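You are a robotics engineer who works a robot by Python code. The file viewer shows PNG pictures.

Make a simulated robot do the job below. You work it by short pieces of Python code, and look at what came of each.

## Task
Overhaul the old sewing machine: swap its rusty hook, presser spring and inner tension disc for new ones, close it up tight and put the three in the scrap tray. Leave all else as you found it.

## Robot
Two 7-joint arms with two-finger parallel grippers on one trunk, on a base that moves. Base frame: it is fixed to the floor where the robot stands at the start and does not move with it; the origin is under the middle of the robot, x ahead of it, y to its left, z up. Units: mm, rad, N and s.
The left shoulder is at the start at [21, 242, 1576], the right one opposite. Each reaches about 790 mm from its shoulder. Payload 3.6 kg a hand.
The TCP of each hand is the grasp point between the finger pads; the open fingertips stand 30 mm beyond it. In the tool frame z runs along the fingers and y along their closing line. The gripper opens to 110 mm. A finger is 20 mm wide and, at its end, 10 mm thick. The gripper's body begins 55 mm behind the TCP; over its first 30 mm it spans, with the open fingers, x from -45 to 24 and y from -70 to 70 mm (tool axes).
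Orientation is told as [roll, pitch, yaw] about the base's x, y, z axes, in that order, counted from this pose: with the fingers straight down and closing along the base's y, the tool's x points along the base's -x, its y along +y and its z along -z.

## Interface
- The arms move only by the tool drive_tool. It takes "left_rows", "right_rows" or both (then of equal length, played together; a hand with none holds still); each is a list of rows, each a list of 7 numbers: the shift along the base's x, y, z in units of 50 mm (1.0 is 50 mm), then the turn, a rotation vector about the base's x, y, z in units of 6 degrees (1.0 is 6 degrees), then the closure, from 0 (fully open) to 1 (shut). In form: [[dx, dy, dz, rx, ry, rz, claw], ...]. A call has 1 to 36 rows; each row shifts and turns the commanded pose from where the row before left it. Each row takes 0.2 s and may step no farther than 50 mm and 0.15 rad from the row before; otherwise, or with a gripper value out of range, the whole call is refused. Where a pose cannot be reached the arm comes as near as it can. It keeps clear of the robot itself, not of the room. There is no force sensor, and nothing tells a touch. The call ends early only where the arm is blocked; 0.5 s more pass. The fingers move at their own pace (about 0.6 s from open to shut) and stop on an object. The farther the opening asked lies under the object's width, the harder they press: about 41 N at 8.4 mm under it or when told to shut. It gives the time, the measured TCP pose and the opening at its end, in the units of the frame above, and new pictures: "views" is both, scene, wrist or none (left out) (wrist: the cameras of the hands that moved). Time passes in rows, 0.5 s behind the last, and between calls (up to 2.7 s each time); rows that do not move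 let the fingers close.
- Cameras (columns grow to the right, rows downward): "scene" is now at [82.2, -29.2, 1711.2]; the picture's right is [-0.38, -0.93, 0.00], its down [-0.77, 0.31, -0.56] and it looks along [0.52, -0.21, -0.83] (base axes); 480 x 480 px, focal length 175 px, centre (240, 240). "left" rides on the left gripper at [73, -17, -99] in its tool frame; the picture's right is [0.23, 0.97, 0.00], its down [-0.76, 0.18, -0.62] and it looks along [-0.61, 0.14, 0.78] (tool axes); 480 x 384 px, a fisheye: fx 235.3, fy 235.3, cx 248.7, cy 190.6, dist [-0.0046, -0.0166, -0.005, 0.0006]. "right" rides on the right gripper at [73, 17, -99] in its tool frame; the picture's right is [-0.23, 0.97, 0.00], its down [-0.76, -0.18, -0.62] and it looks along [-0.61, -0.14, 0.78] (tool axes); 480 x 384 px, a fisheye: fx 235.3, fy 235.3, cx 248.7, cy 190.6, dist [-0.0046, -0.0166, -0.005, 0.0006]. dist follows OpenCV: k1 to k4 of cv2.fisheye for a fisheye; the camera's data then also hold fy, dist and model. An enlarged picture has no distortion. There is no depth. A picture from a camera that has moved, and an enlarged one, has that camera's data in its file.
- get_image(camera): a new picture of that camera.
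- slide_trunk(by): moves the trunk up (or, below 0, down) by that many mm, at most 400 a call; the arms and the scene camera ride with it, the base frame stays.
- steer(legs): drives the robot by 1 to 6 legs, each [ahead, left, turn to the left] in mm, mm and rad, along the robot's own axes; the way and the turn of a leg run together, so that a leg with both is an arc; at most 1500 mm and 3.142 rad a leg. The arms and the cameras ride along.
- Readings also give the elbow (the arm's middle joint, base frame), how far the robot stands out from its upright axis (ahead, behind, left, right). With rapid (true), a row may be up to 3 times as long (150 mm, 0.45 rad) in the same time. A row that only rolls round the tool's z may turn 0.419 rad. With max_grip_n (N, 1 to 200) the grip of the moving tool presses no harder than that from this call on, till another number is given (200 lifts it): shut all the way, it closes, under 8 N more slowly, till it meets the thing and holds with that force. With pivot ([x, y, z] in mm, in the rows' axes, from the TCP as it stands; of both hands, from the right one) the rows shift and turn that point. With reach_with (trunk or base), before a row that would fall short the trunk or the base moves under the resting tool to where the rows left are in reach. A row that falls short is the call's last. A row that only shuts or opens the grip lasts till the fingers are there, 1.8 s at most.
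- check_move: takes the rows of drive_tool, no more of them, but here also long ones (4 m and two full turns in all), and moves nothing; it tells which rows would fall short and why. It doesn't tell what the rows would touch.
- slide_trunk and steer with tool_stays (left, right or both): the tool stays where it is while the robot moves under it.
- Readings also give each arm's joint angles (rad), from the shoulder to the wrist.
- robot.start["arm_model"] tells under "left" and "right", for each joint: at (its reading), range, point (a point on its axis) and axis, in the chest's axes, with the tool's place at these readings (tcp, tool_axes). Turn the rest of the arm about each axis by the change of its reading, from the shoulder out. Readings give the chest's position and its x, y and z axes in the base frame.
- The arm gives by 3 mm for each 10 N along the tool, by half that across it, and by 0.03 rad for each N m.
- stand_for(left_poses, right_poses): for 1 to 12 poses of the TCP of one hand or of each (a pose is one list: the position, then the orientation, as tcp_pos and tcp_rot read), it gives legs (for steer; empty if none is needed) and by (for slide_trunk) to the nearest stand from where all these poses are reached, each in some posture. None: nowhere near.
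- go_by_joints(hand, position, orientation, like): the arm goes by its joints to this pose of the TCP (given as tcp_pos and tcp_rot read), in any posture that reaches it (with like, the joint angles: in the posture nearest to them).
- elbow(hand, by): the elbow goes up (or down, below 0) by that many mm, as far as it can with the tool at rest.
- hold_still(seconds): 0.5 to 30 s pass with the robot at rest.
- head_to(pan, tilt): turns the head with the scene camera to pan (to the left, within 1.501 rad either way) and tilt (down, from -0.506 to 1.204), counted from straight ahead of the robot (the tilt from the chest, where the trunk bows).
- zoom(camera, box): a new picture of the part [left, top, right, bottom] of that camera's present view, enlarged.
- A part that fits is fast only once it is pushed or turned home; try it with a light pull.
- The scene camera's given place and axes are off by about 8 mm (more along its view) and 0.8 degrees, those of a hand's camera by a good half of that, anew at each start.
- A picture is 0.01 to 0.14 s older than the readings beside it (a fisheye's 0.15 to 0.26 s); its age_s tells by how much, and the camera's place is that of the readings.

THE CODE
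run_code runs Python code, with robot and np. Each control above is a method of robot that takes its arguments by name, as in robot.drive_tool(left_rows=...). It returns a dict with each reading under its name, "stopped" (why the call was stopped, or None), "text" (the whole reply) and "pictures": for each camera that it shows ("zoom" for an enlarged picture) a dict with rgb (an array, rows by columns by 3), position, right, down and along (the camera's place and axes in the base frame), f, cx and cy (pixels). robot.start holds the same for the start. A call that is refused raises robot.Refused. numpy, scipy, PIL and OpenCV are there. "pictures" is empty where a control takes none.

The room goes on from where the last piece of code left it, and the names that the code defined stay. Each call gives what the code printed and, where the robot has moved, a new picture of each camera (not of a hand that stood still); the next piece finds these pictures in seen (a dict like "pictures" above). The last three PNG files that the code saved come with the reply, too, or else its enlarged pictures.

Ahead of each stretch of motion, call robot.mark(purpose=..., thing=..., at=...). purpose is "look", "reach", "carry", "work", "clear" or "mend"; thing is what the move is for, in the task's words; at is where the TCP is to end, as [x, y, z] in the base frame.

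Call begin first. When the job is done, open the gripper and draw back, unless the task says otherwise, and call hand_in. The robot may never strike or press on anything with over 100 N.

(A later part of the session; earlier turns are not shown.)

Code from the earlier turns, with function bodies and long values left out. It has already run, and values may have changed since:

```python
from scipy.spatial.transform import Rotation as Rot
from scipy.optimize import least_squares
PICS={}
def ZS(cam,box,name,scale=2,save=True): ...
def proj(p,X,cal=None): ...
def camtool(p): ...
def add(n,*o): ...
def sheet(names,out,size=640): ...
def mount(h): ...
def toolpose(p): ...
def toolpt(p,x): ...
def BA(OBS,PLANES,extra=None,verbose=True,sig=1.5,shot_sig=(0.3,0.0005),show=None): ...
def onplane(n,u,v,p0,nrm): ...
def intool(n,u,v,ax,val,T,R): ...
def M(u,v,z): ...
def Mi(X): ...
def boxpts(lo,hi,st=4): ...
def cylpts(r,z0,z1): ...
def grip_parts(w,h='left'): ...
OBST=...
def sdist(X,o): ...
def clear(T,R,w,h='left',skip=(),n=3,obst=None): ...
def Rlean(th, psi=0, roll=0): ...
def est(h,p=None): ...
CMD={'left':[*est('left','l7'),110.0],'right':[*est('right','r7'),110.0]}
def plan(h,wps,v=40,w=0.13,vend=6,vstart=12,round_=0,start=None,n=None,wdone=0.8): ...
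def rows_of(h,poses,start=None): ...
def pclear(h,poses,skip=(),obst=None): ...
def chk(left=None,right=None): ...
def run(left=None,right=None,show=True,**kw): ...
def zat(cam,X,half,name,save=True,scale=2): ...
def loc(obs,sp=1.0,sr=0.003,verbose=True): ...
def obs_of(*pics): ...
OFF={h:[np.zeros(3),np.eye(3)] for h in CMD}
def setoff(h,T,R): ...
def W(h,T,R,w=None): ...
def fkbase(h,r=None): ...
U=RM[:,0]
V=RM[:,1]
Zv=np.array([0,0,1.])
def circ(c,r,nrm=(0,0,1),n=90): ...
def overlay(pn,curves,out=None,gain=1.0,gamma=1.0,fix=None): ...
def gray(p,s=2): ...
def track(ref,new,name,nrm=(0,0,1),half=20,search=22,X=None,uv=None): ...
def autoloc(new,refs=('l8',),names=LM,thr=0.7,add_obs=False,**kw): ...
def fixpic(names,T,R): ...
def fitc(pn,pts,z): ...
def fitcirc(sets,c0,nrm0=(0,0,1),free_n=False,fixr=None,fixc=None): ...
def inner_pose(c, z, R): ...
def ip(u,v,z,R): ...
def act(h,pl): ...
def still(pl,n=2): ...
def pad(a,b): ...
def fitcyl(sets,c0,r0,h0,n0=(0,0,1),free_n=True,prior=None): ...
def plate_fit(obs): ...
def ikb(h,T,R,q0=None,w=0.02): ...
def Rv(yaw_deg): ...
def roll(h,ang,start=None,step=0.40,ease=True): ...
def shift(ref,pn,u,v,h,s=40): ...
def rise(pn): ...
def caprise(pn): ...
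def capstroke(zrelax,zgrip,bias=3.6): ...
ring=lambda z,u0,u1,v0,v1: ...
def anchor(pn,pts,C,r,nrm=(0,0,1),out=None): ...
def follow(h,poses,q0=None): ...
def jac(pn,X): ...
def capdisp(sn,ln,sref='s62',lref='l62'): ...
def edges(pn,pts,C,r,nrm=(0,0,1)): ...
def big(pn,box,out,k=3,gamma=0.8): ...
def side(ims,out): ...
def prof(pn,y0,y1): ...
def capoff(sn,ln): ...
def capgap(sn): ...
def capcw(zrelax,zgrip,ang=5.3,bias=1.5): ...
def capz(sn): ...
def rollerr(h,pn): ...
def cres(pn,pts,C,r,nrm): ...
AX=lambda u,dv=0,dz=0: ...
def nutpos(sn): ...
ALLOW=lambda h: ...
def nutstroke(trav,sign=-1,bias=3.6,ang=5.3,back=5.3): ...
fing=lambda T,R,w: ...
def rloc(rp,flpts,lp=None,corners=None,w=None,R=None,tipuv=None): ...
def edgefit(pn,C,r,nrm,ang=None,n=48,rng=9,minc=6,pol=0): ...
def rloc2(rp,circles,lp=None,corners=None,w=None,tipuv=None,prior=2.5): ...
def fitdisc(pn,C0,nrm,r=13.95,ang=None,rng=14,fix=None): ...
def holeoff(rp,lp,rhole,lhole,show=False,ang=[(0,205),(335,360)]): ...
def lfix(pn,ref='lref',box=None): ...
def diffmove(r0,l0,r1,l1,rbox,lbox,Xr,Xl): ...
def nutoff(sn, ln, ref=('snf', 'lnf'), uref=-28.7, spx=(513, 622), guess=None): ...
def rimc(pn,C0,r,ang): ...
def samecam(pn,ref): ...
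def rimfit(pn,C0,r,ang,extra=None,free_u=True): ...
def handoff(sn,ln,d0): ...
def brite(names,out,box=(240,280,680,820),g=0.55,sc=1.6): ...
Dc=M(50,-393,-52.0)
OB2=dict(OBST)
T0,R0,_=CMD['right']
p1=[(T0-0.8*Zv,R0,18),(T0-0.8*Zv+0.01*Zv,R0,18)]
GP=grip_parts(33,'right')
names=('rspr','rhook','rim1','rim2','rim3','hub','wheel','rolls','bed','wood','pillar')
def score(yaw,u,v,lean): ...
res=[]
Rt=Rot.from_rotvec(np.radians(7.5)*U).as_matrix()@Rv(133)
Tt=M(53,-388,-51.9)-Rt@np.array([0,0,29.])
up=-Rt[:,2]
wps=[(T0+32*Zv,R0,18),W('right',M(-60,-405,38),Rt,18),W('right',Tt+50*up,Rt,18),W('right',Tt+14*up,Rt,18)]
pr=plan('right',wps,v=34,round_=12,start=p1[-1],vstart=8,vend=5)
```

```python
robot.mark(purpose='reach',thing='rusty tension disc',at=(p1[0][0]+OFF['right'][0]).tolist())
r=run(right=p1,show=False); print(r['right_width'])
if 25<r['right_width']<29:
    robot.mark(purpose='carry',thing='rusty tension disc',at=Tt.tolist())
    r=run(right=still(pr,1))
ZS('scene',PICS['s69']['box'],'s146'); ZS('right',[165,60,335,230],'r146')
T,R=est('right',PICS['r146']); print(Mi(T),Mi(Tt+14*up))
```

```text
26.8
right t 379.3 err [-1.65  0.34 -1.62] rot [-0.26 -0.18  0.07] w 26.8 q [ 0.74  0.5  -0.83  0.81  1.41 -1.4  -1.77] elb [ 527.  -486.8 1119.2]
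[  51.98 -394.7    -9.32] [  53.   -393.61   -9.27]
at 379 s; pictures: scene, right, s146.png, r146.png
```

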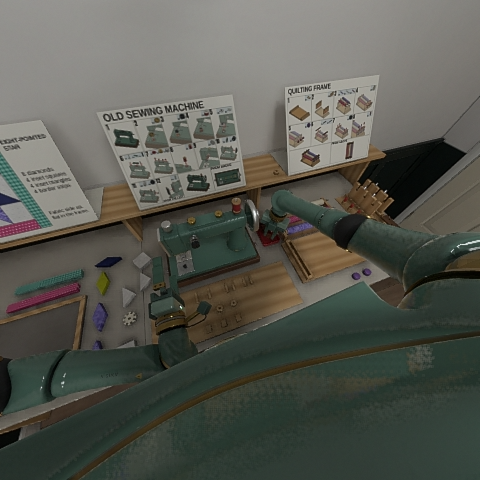

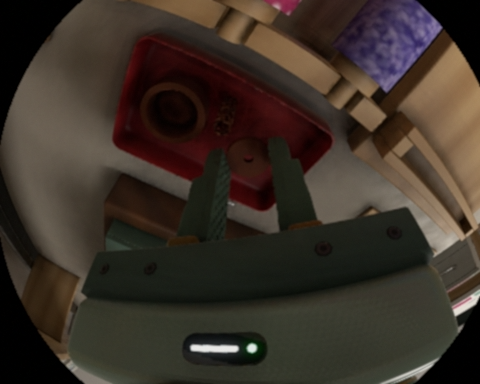

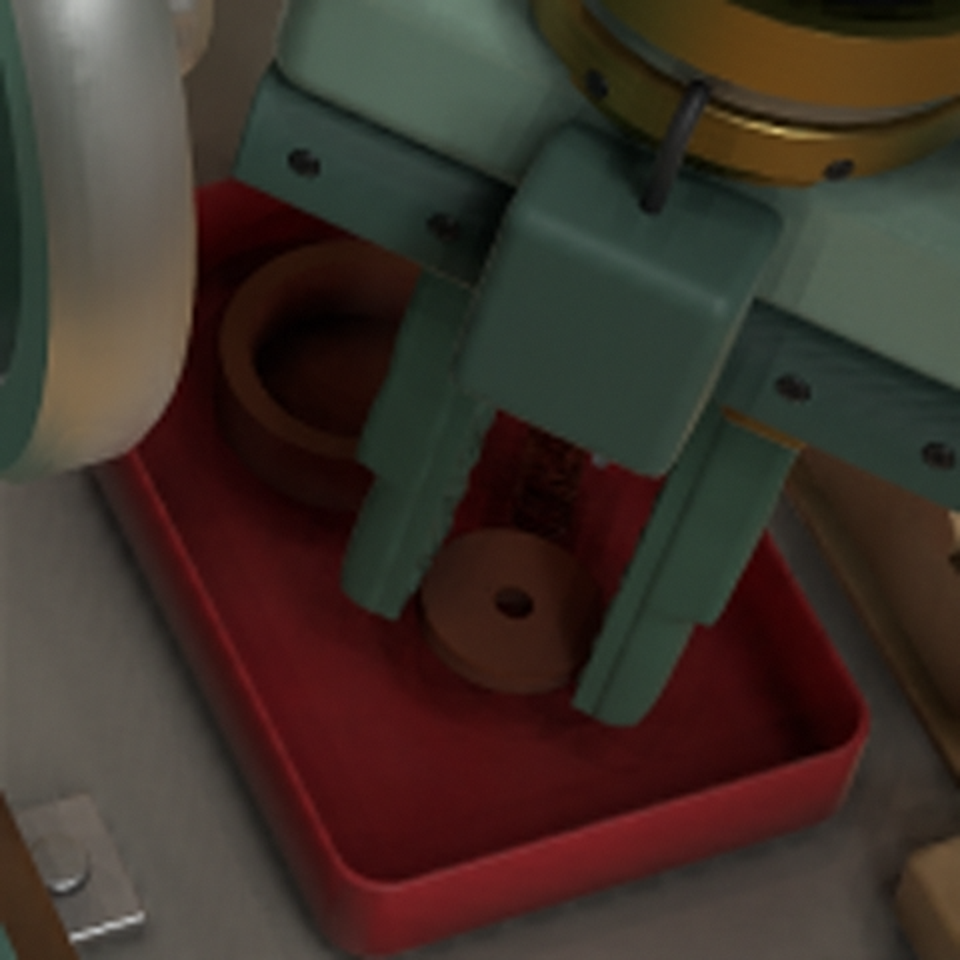

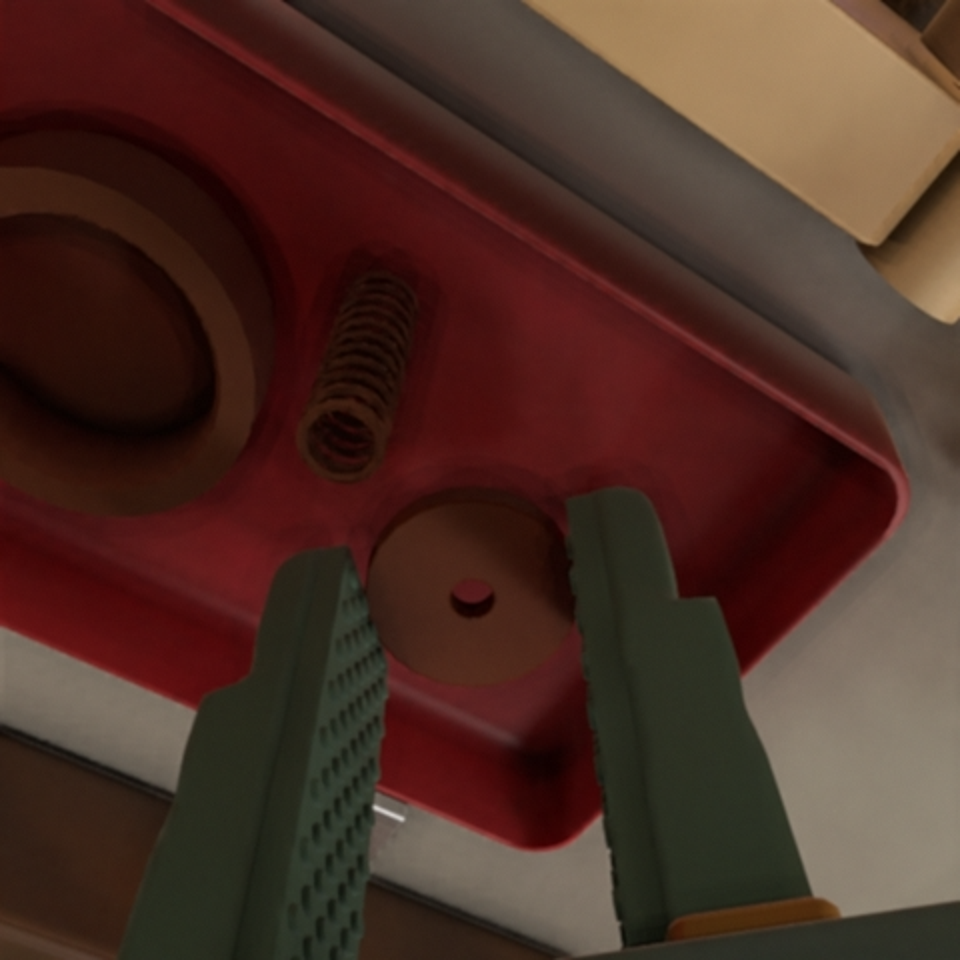

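```python
T0,R0,_=CMD['right']
robot.mark(purpose='carry',thing='rusty tension disc',at=Tt.tolist())
pr=plan('right',[(T0-14.3*up+0.5*U+0.5*V,R0,18)],v=5,vstart=6,vend=3)
r=run(right=still(pr,1))
ZS('scene',PICS['s69']['box'],'s147'); ZS('right',[165,60,335,230],'r147')
T,R=est('right',PICS['r147']); print(Mi(T),Mi(Tt))
a=shift('s146','s147',513,600,40,s=60); print(a, -jac('s146',M(53,-390,-40))@np.array([0,-np.sin(np.radians(7.5)),np.cos(np.radians(7.5))])*14.3)
```

```text
right t 380.3 err [-0.97  0.5  -2.15] rot [-0.21 -0.07  0.08] w 26.8 q [ 0.76  0.45 -0.83  0.7   1.39 -1.35 -1.83] elb [ 534.1 -471.6 1114.9]
[  53.49 -392.57  -22.74] [  53.   -391.79  -23.15]
(array([-36.07,  50.03]), 0.9792596697807312) [-23.76  58.56]
at 380 s; pictures: scene, right, s147.png, r147.png
```

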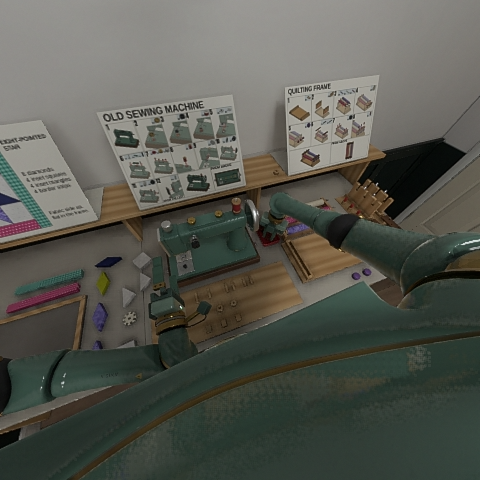

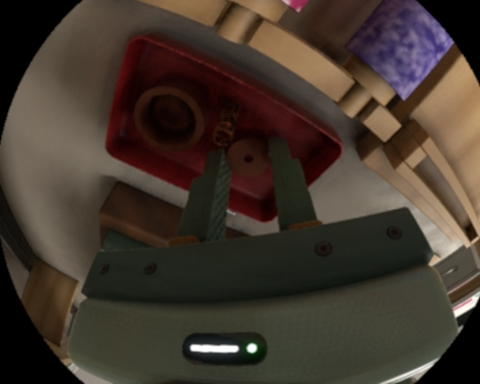

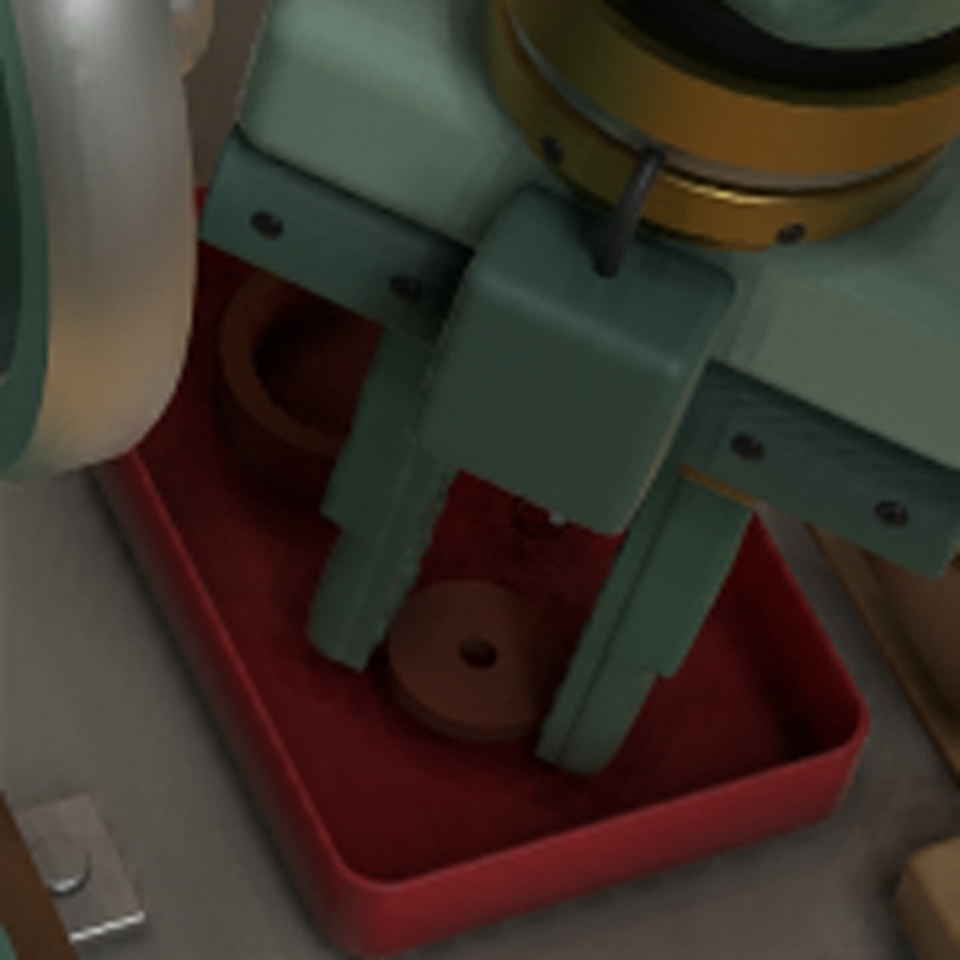

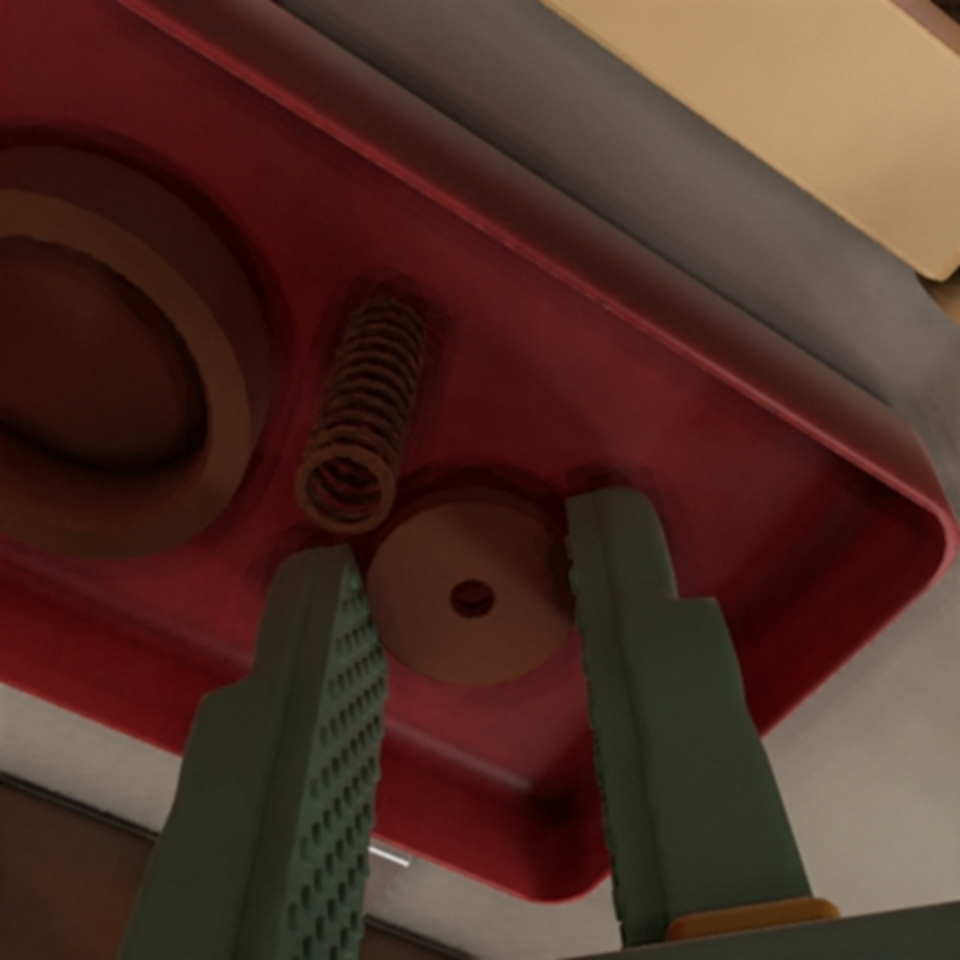

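```python
T0,R0,_=CMD['right']
p1=[(T0+0.3*up,R0,33.5),(T0+0.31*up,R0,33.5)]
wps=[(T0+52*up,R0,33.5),W('right',M(-20,-408,60),R0,36),W('right',M(-140,-415,110),R0,110)]
pr=p1+plan('right',wps,v=34,round_=10,start=p1[-1],vstart=7,vend=6,wdone=1.0)
cl=[clear(T_,R_,w_,'right',skip=('discs','ts','ndisc','board'),n=1,obst=OB2)[0] for T_,R_,w_ in act('right',pr)]
print(cl); c=chk(right=pr); print(c)
if min(x[0] for x in cl)>5 and 'every row' in c:
    robot.mark(purpose='clear',thing='rusty tension disc',at=M(-140,-415,110).tolist())
    r=run(right=still(pr,1))
    ZS('scene',PICS['s69']['box'],'s148'); ZS('scene',[140,175,300,335],'s149')
```

```text
[(8.1, 'tips', 'rim1'), (8.1, 'tips', 'rim1'), (8.1, 'tips', 'rim1'), (17.6, 'tips', 'rspr'), (18.5, 'hous', 'hub'), (20.2, 'hous', 'hub'), (27.7, 'hous', 'hub'), (40.9, 'hous', 'wheel'), (56.7, 'hous', 'wheel'), (69.2, 'fing', 'wheel'), (78.3, 'fing', 'wheel'), (84.3, 'fing', 'wheel'), (87.4, 'fing', 'wheel')]
every row is in reach
right t 383.8 err [-0.23  0.11 -1.49] rot [-0.16  0.13  0.03] w 109.5 q [ 0.27  1.24 -0.76  2.06  1.52 -1.43 -1.16] elb [ 376.8 -646.1 1213.6]
at 384 s; pictures: scene, right, s148.png, s149.png
```

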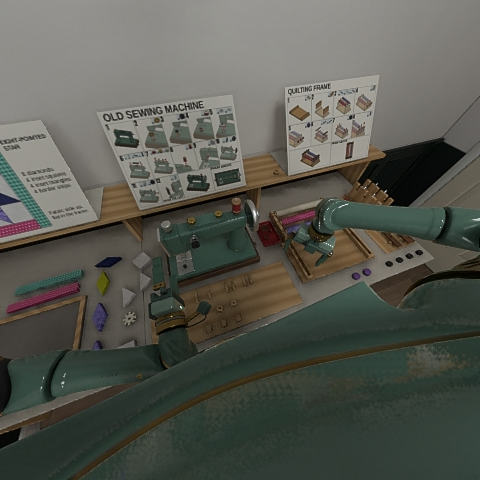

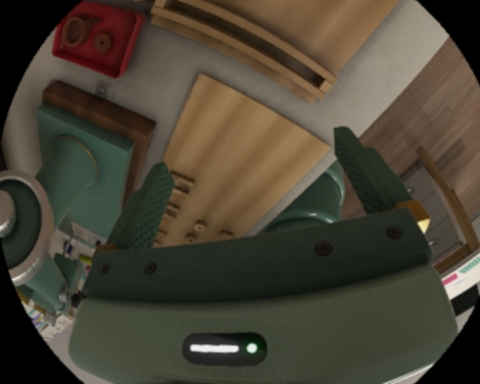

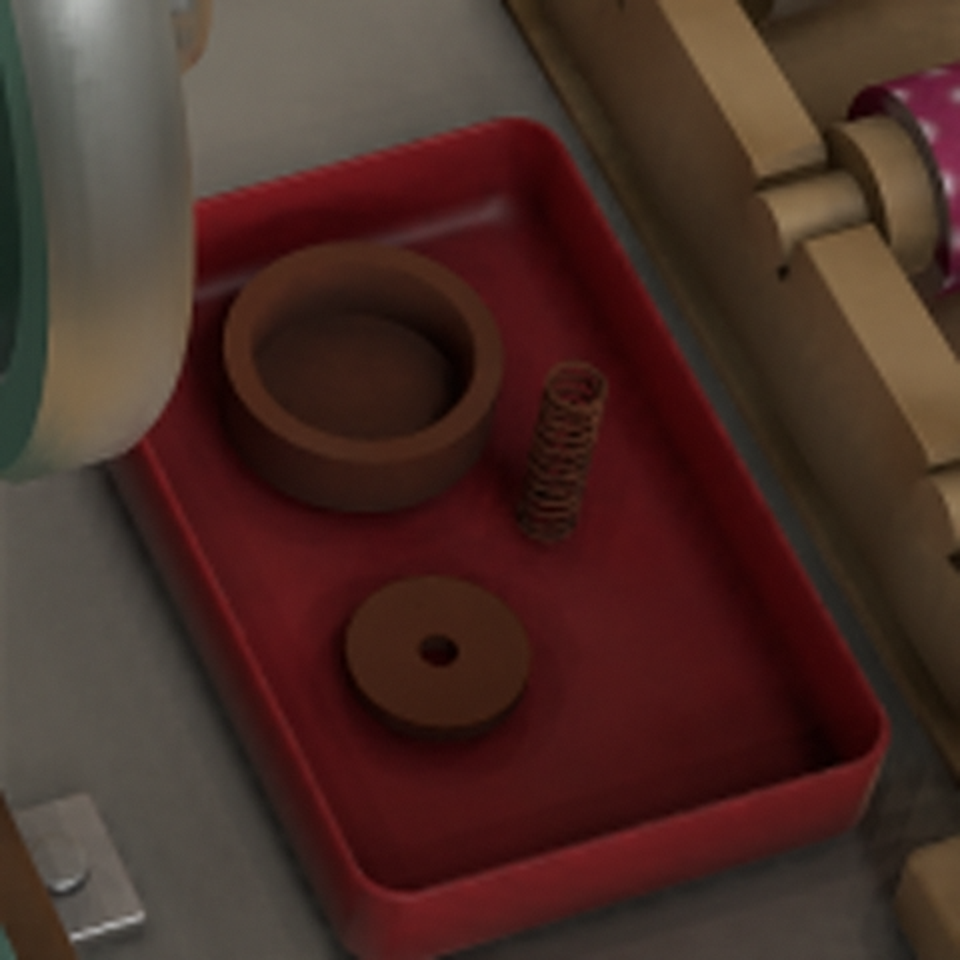

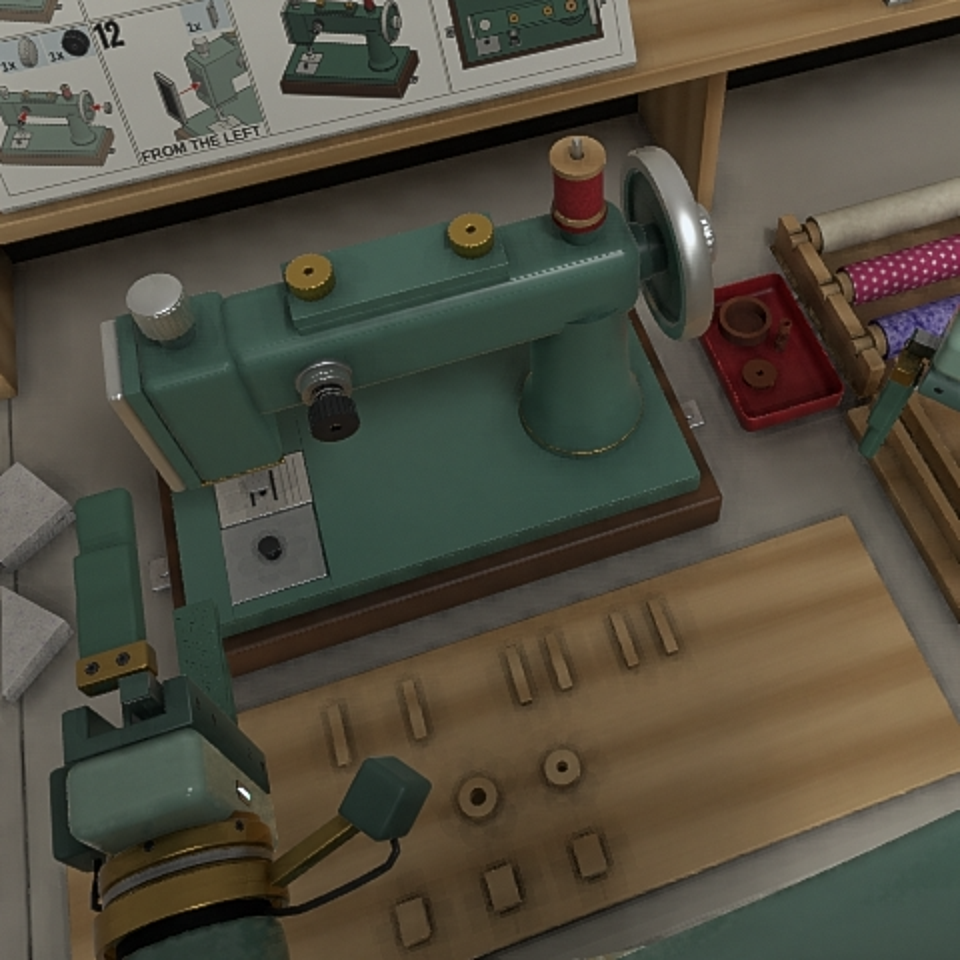

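```python
sc=[(k,np.round(p['box']).tolist()) for k,p in PICS.items() if p.get('cam')=='scene' and 'box' in p and np.linalg.norm(np.array(p['position'])-np.array(PICS['s149']['position']))<8]
print(sc[:30])
for z,px in ((-41,(395,897)),(-41,(882,735)),(-41,(522,118))):
    s=least_squares(lambda x:proj('s148',M(x[0],x[1],z))-np.array(px),[77,-413]); print(s.x)
ZS('scene',[168,243,204,279],'s150'); ZS('scene',[151,212,183,244],'s151'); ZS('scene',[0,90,440,480-0][:3]+[480],'s152',save=False) if False else None
zat('left',M(-10,-10,0),60,'l150')
```

```text
[('s7', [168, 215, 238, 285]), ('s8', [147.0, 225.0, 216.0, 295.0]), ('s10', [175.0, 256.0, 197.0, 278.0]), ('bb1', [135, 110, 185, 160]), ('bb2', [175, 105, 225, 155]), ('bb3', [240, 140, 320, 220]), ('s20', [176.0, 247.0, 210.0, 282.0]), ('stray', [251.0, 216.0, 282.0, 247.0]), ('s26', [175.0, 256.0, 197.0, 279.0]), ('s28', [250.0, 216.0, 279.0, 244.0]), ('s37', [175.0, 256.0, 197.0, 279.0]), ('scap', [156.0, 216.0, 178.0, 238.0]), ('s43', [149.0, 208.0, 182.0, 240.0]), ('s45', [154.0, 213.0, 179.0, 239.0]), ('s46', [154.0, 213.0, 179.0, 239.0]), ('s47', [154.0, 213.0, 179.0, 239.0]), ('s48', [154.0, 213.0, 179.0, 239.0]), ('s49', [154.0, 213.0, 179.0, 239.0]), ('s60', [154.0, 213.0, 179.0, 239.0]), ('s61', [154.0, 213.0, 179.0, 239.0]), ('pa', [95, 92, 175, 172]), ('pb', [170, 88, 250, 168]), ('pc', [145, 130, 225, 210]), ('s62', [154.0, 213.0, 179.0, 239.0]), ('s63', [151.0, 209.0, 180.0, 238.0]), ('s64', [150.0, 208.0, 180.0, 237.0]), ('s65', [153.0, 211.0, 179.0, 237.0]), ('s66', [153.0, 211.0, 179.0, 237.0]), ('s67', [150.0, 207.0, 179.0, 236.0]), ('s68', [248.0, 214.0, 285.0, 251.0])]
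[  13.51 -357.06]
[  15.79 -435.6 ]
[ 140.95 -434.74]
at 384 s; pictures: s150.png, s151.png, l150.png
```

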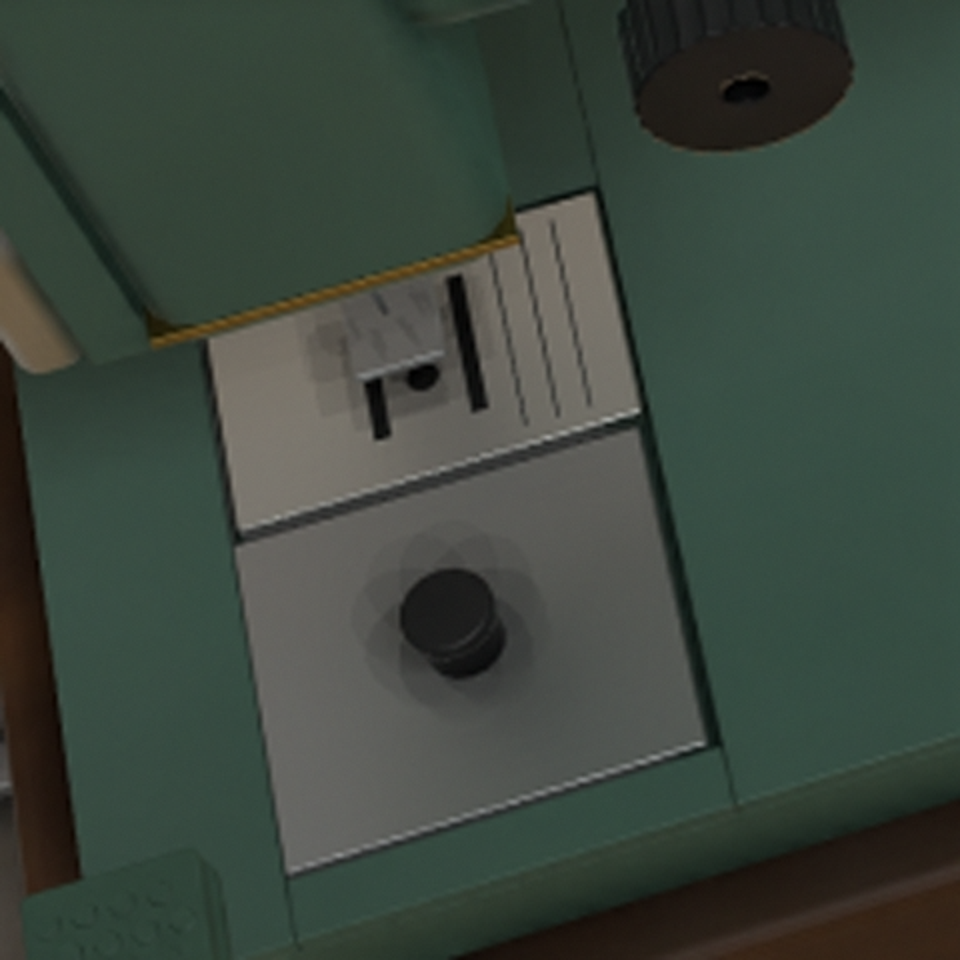

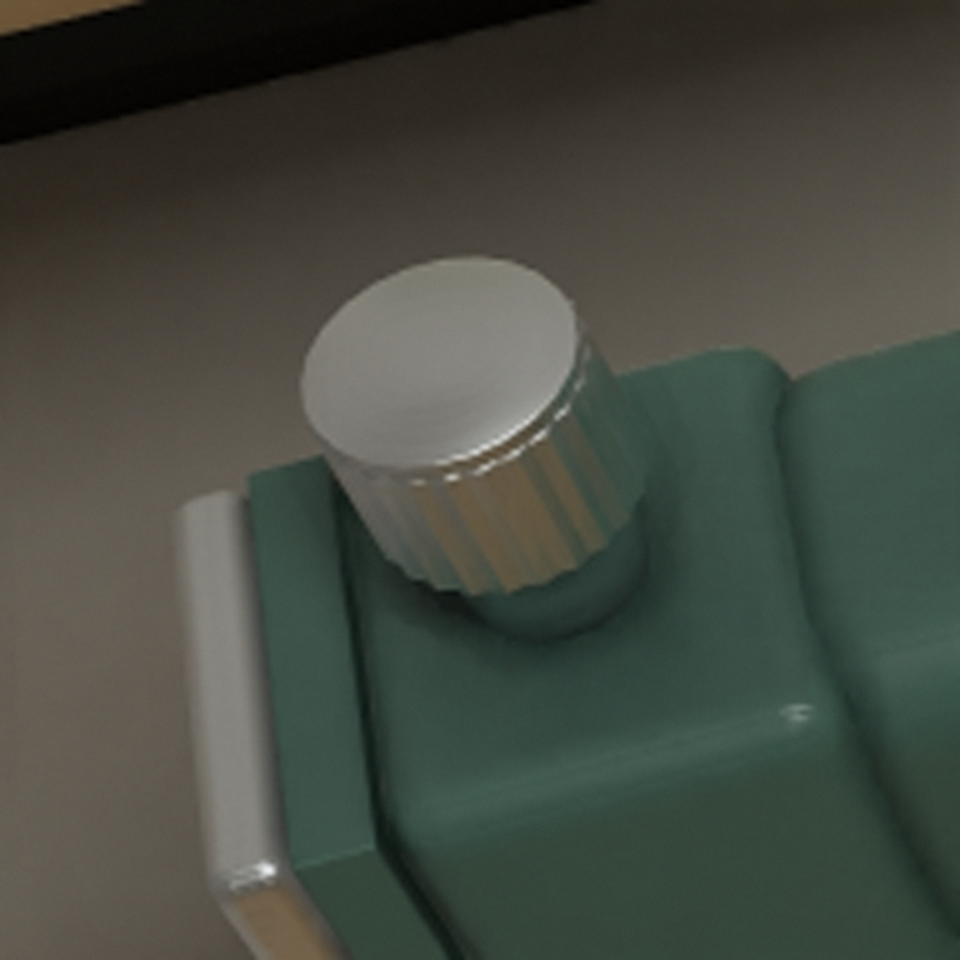

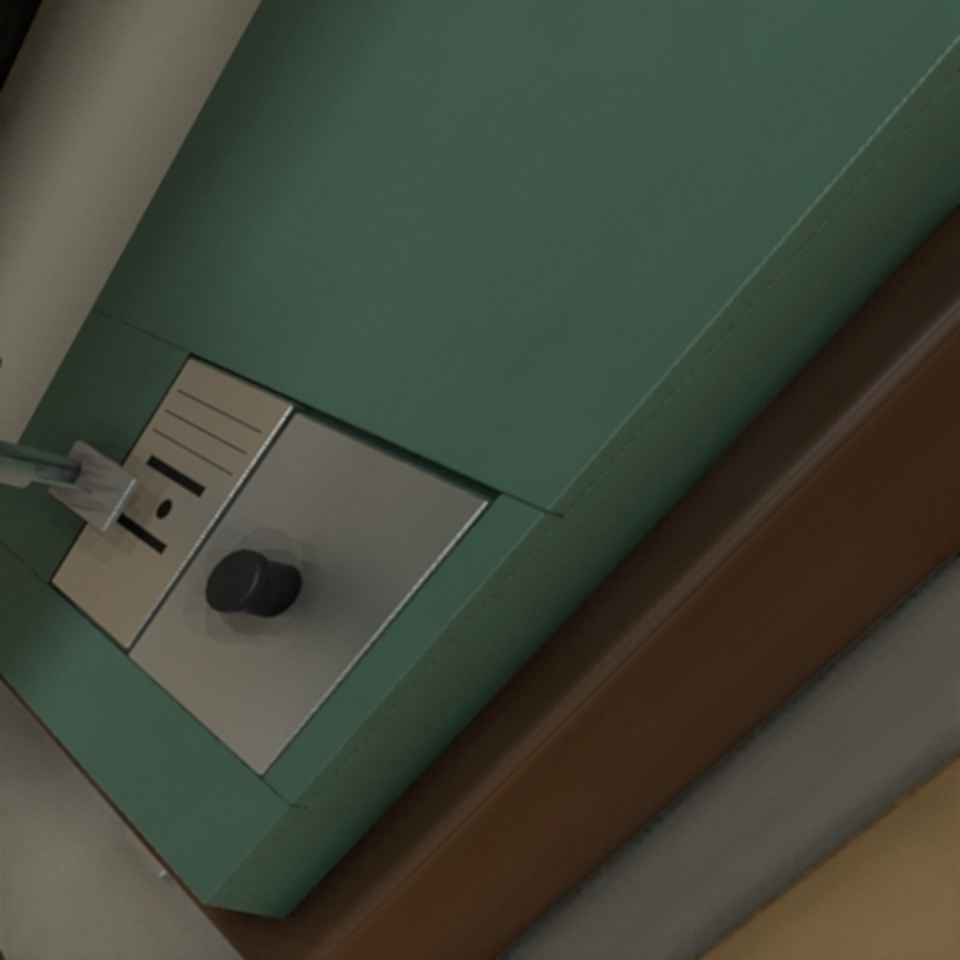

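```python
ZS('scene',PICS['s10']['box'],'s153',save=False); sheet(['s10','s153'],'a',800)
ZS('scene',PICS['scap']['box'],'s154',save=False); sheet(['scap','s154'],'b',800)
ZS('scene',PICS['s7']['box'],'s155',save=False); sheet(['s7','s155'],'c',800)
```

```text
at 384 s; pictures: a.png, b.png, c.png
```

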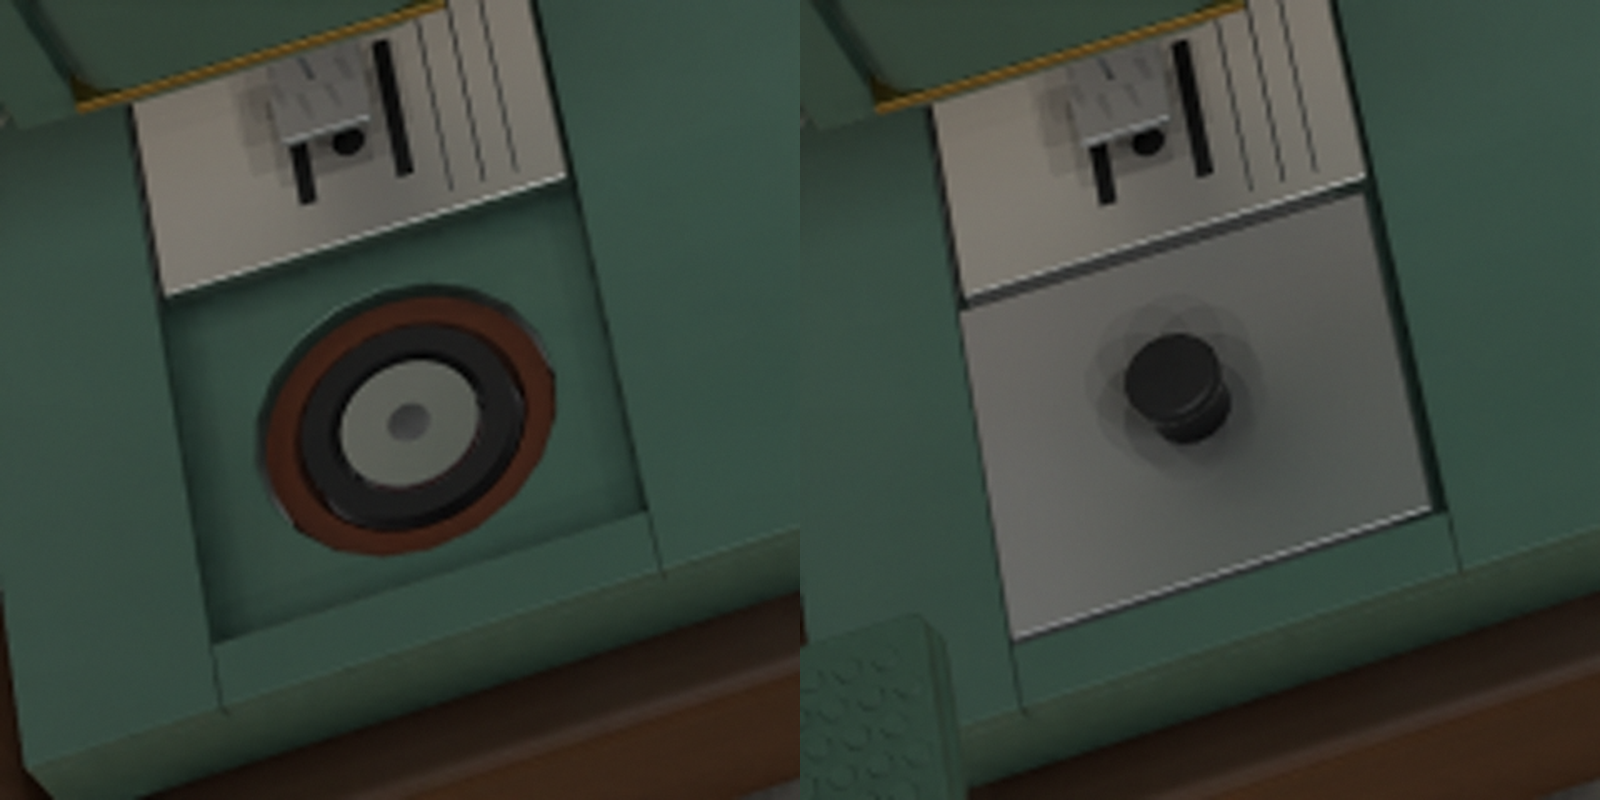

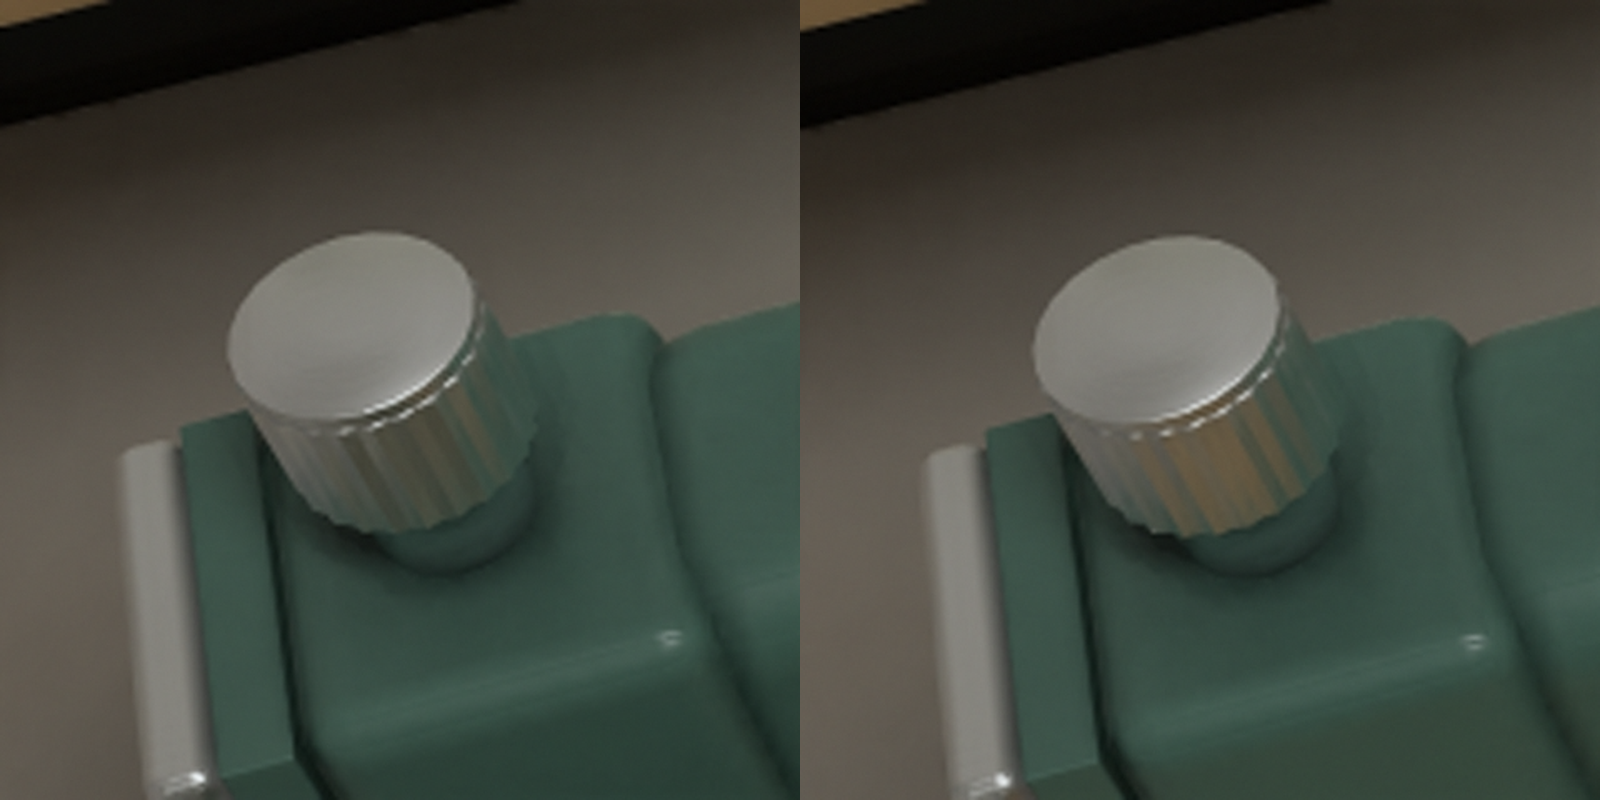

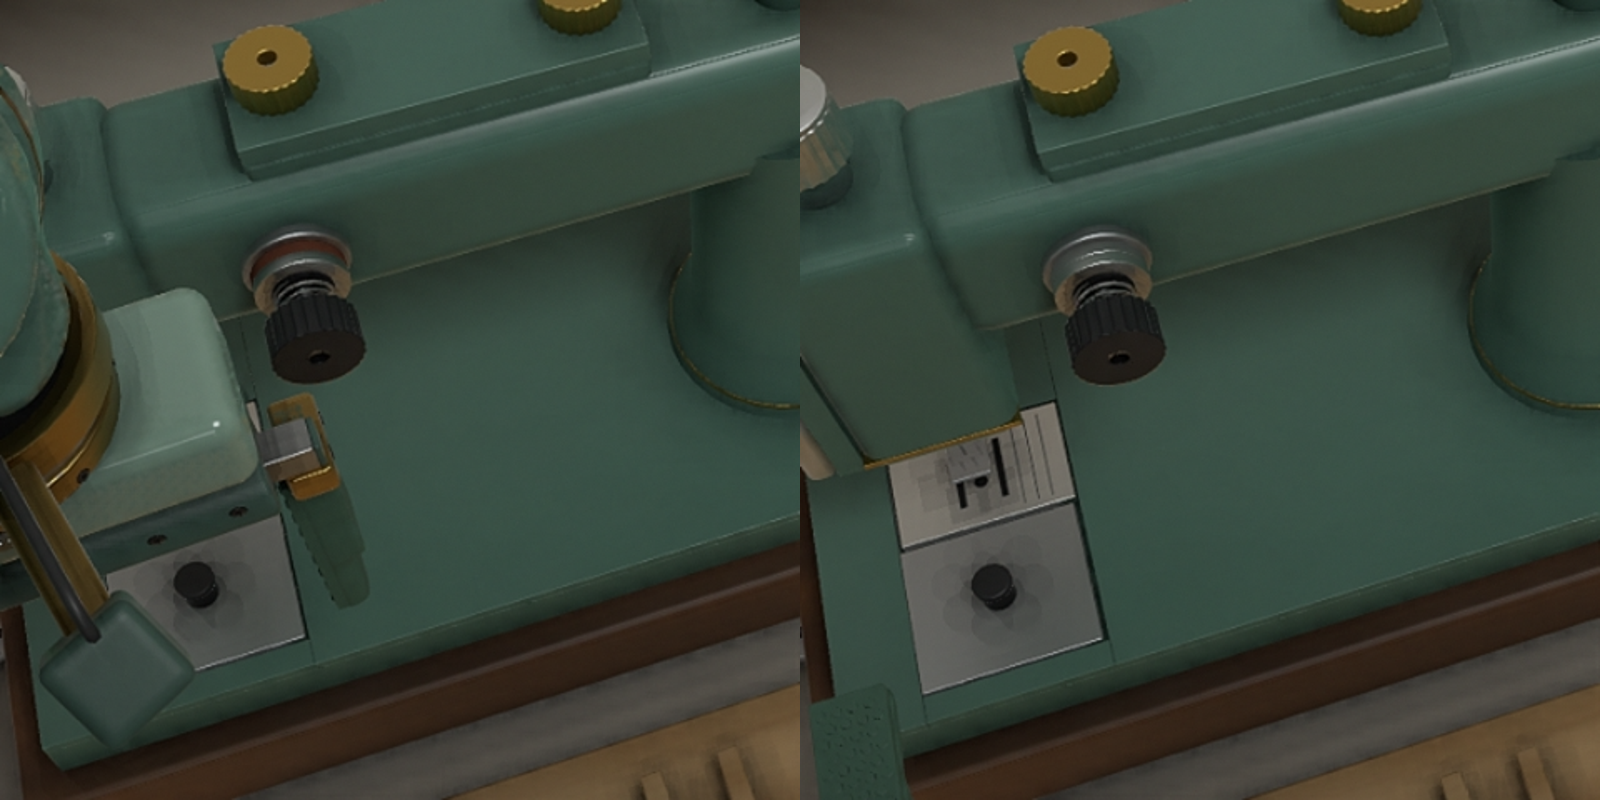

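Request:
hand_in()

```text
Handed in.
```

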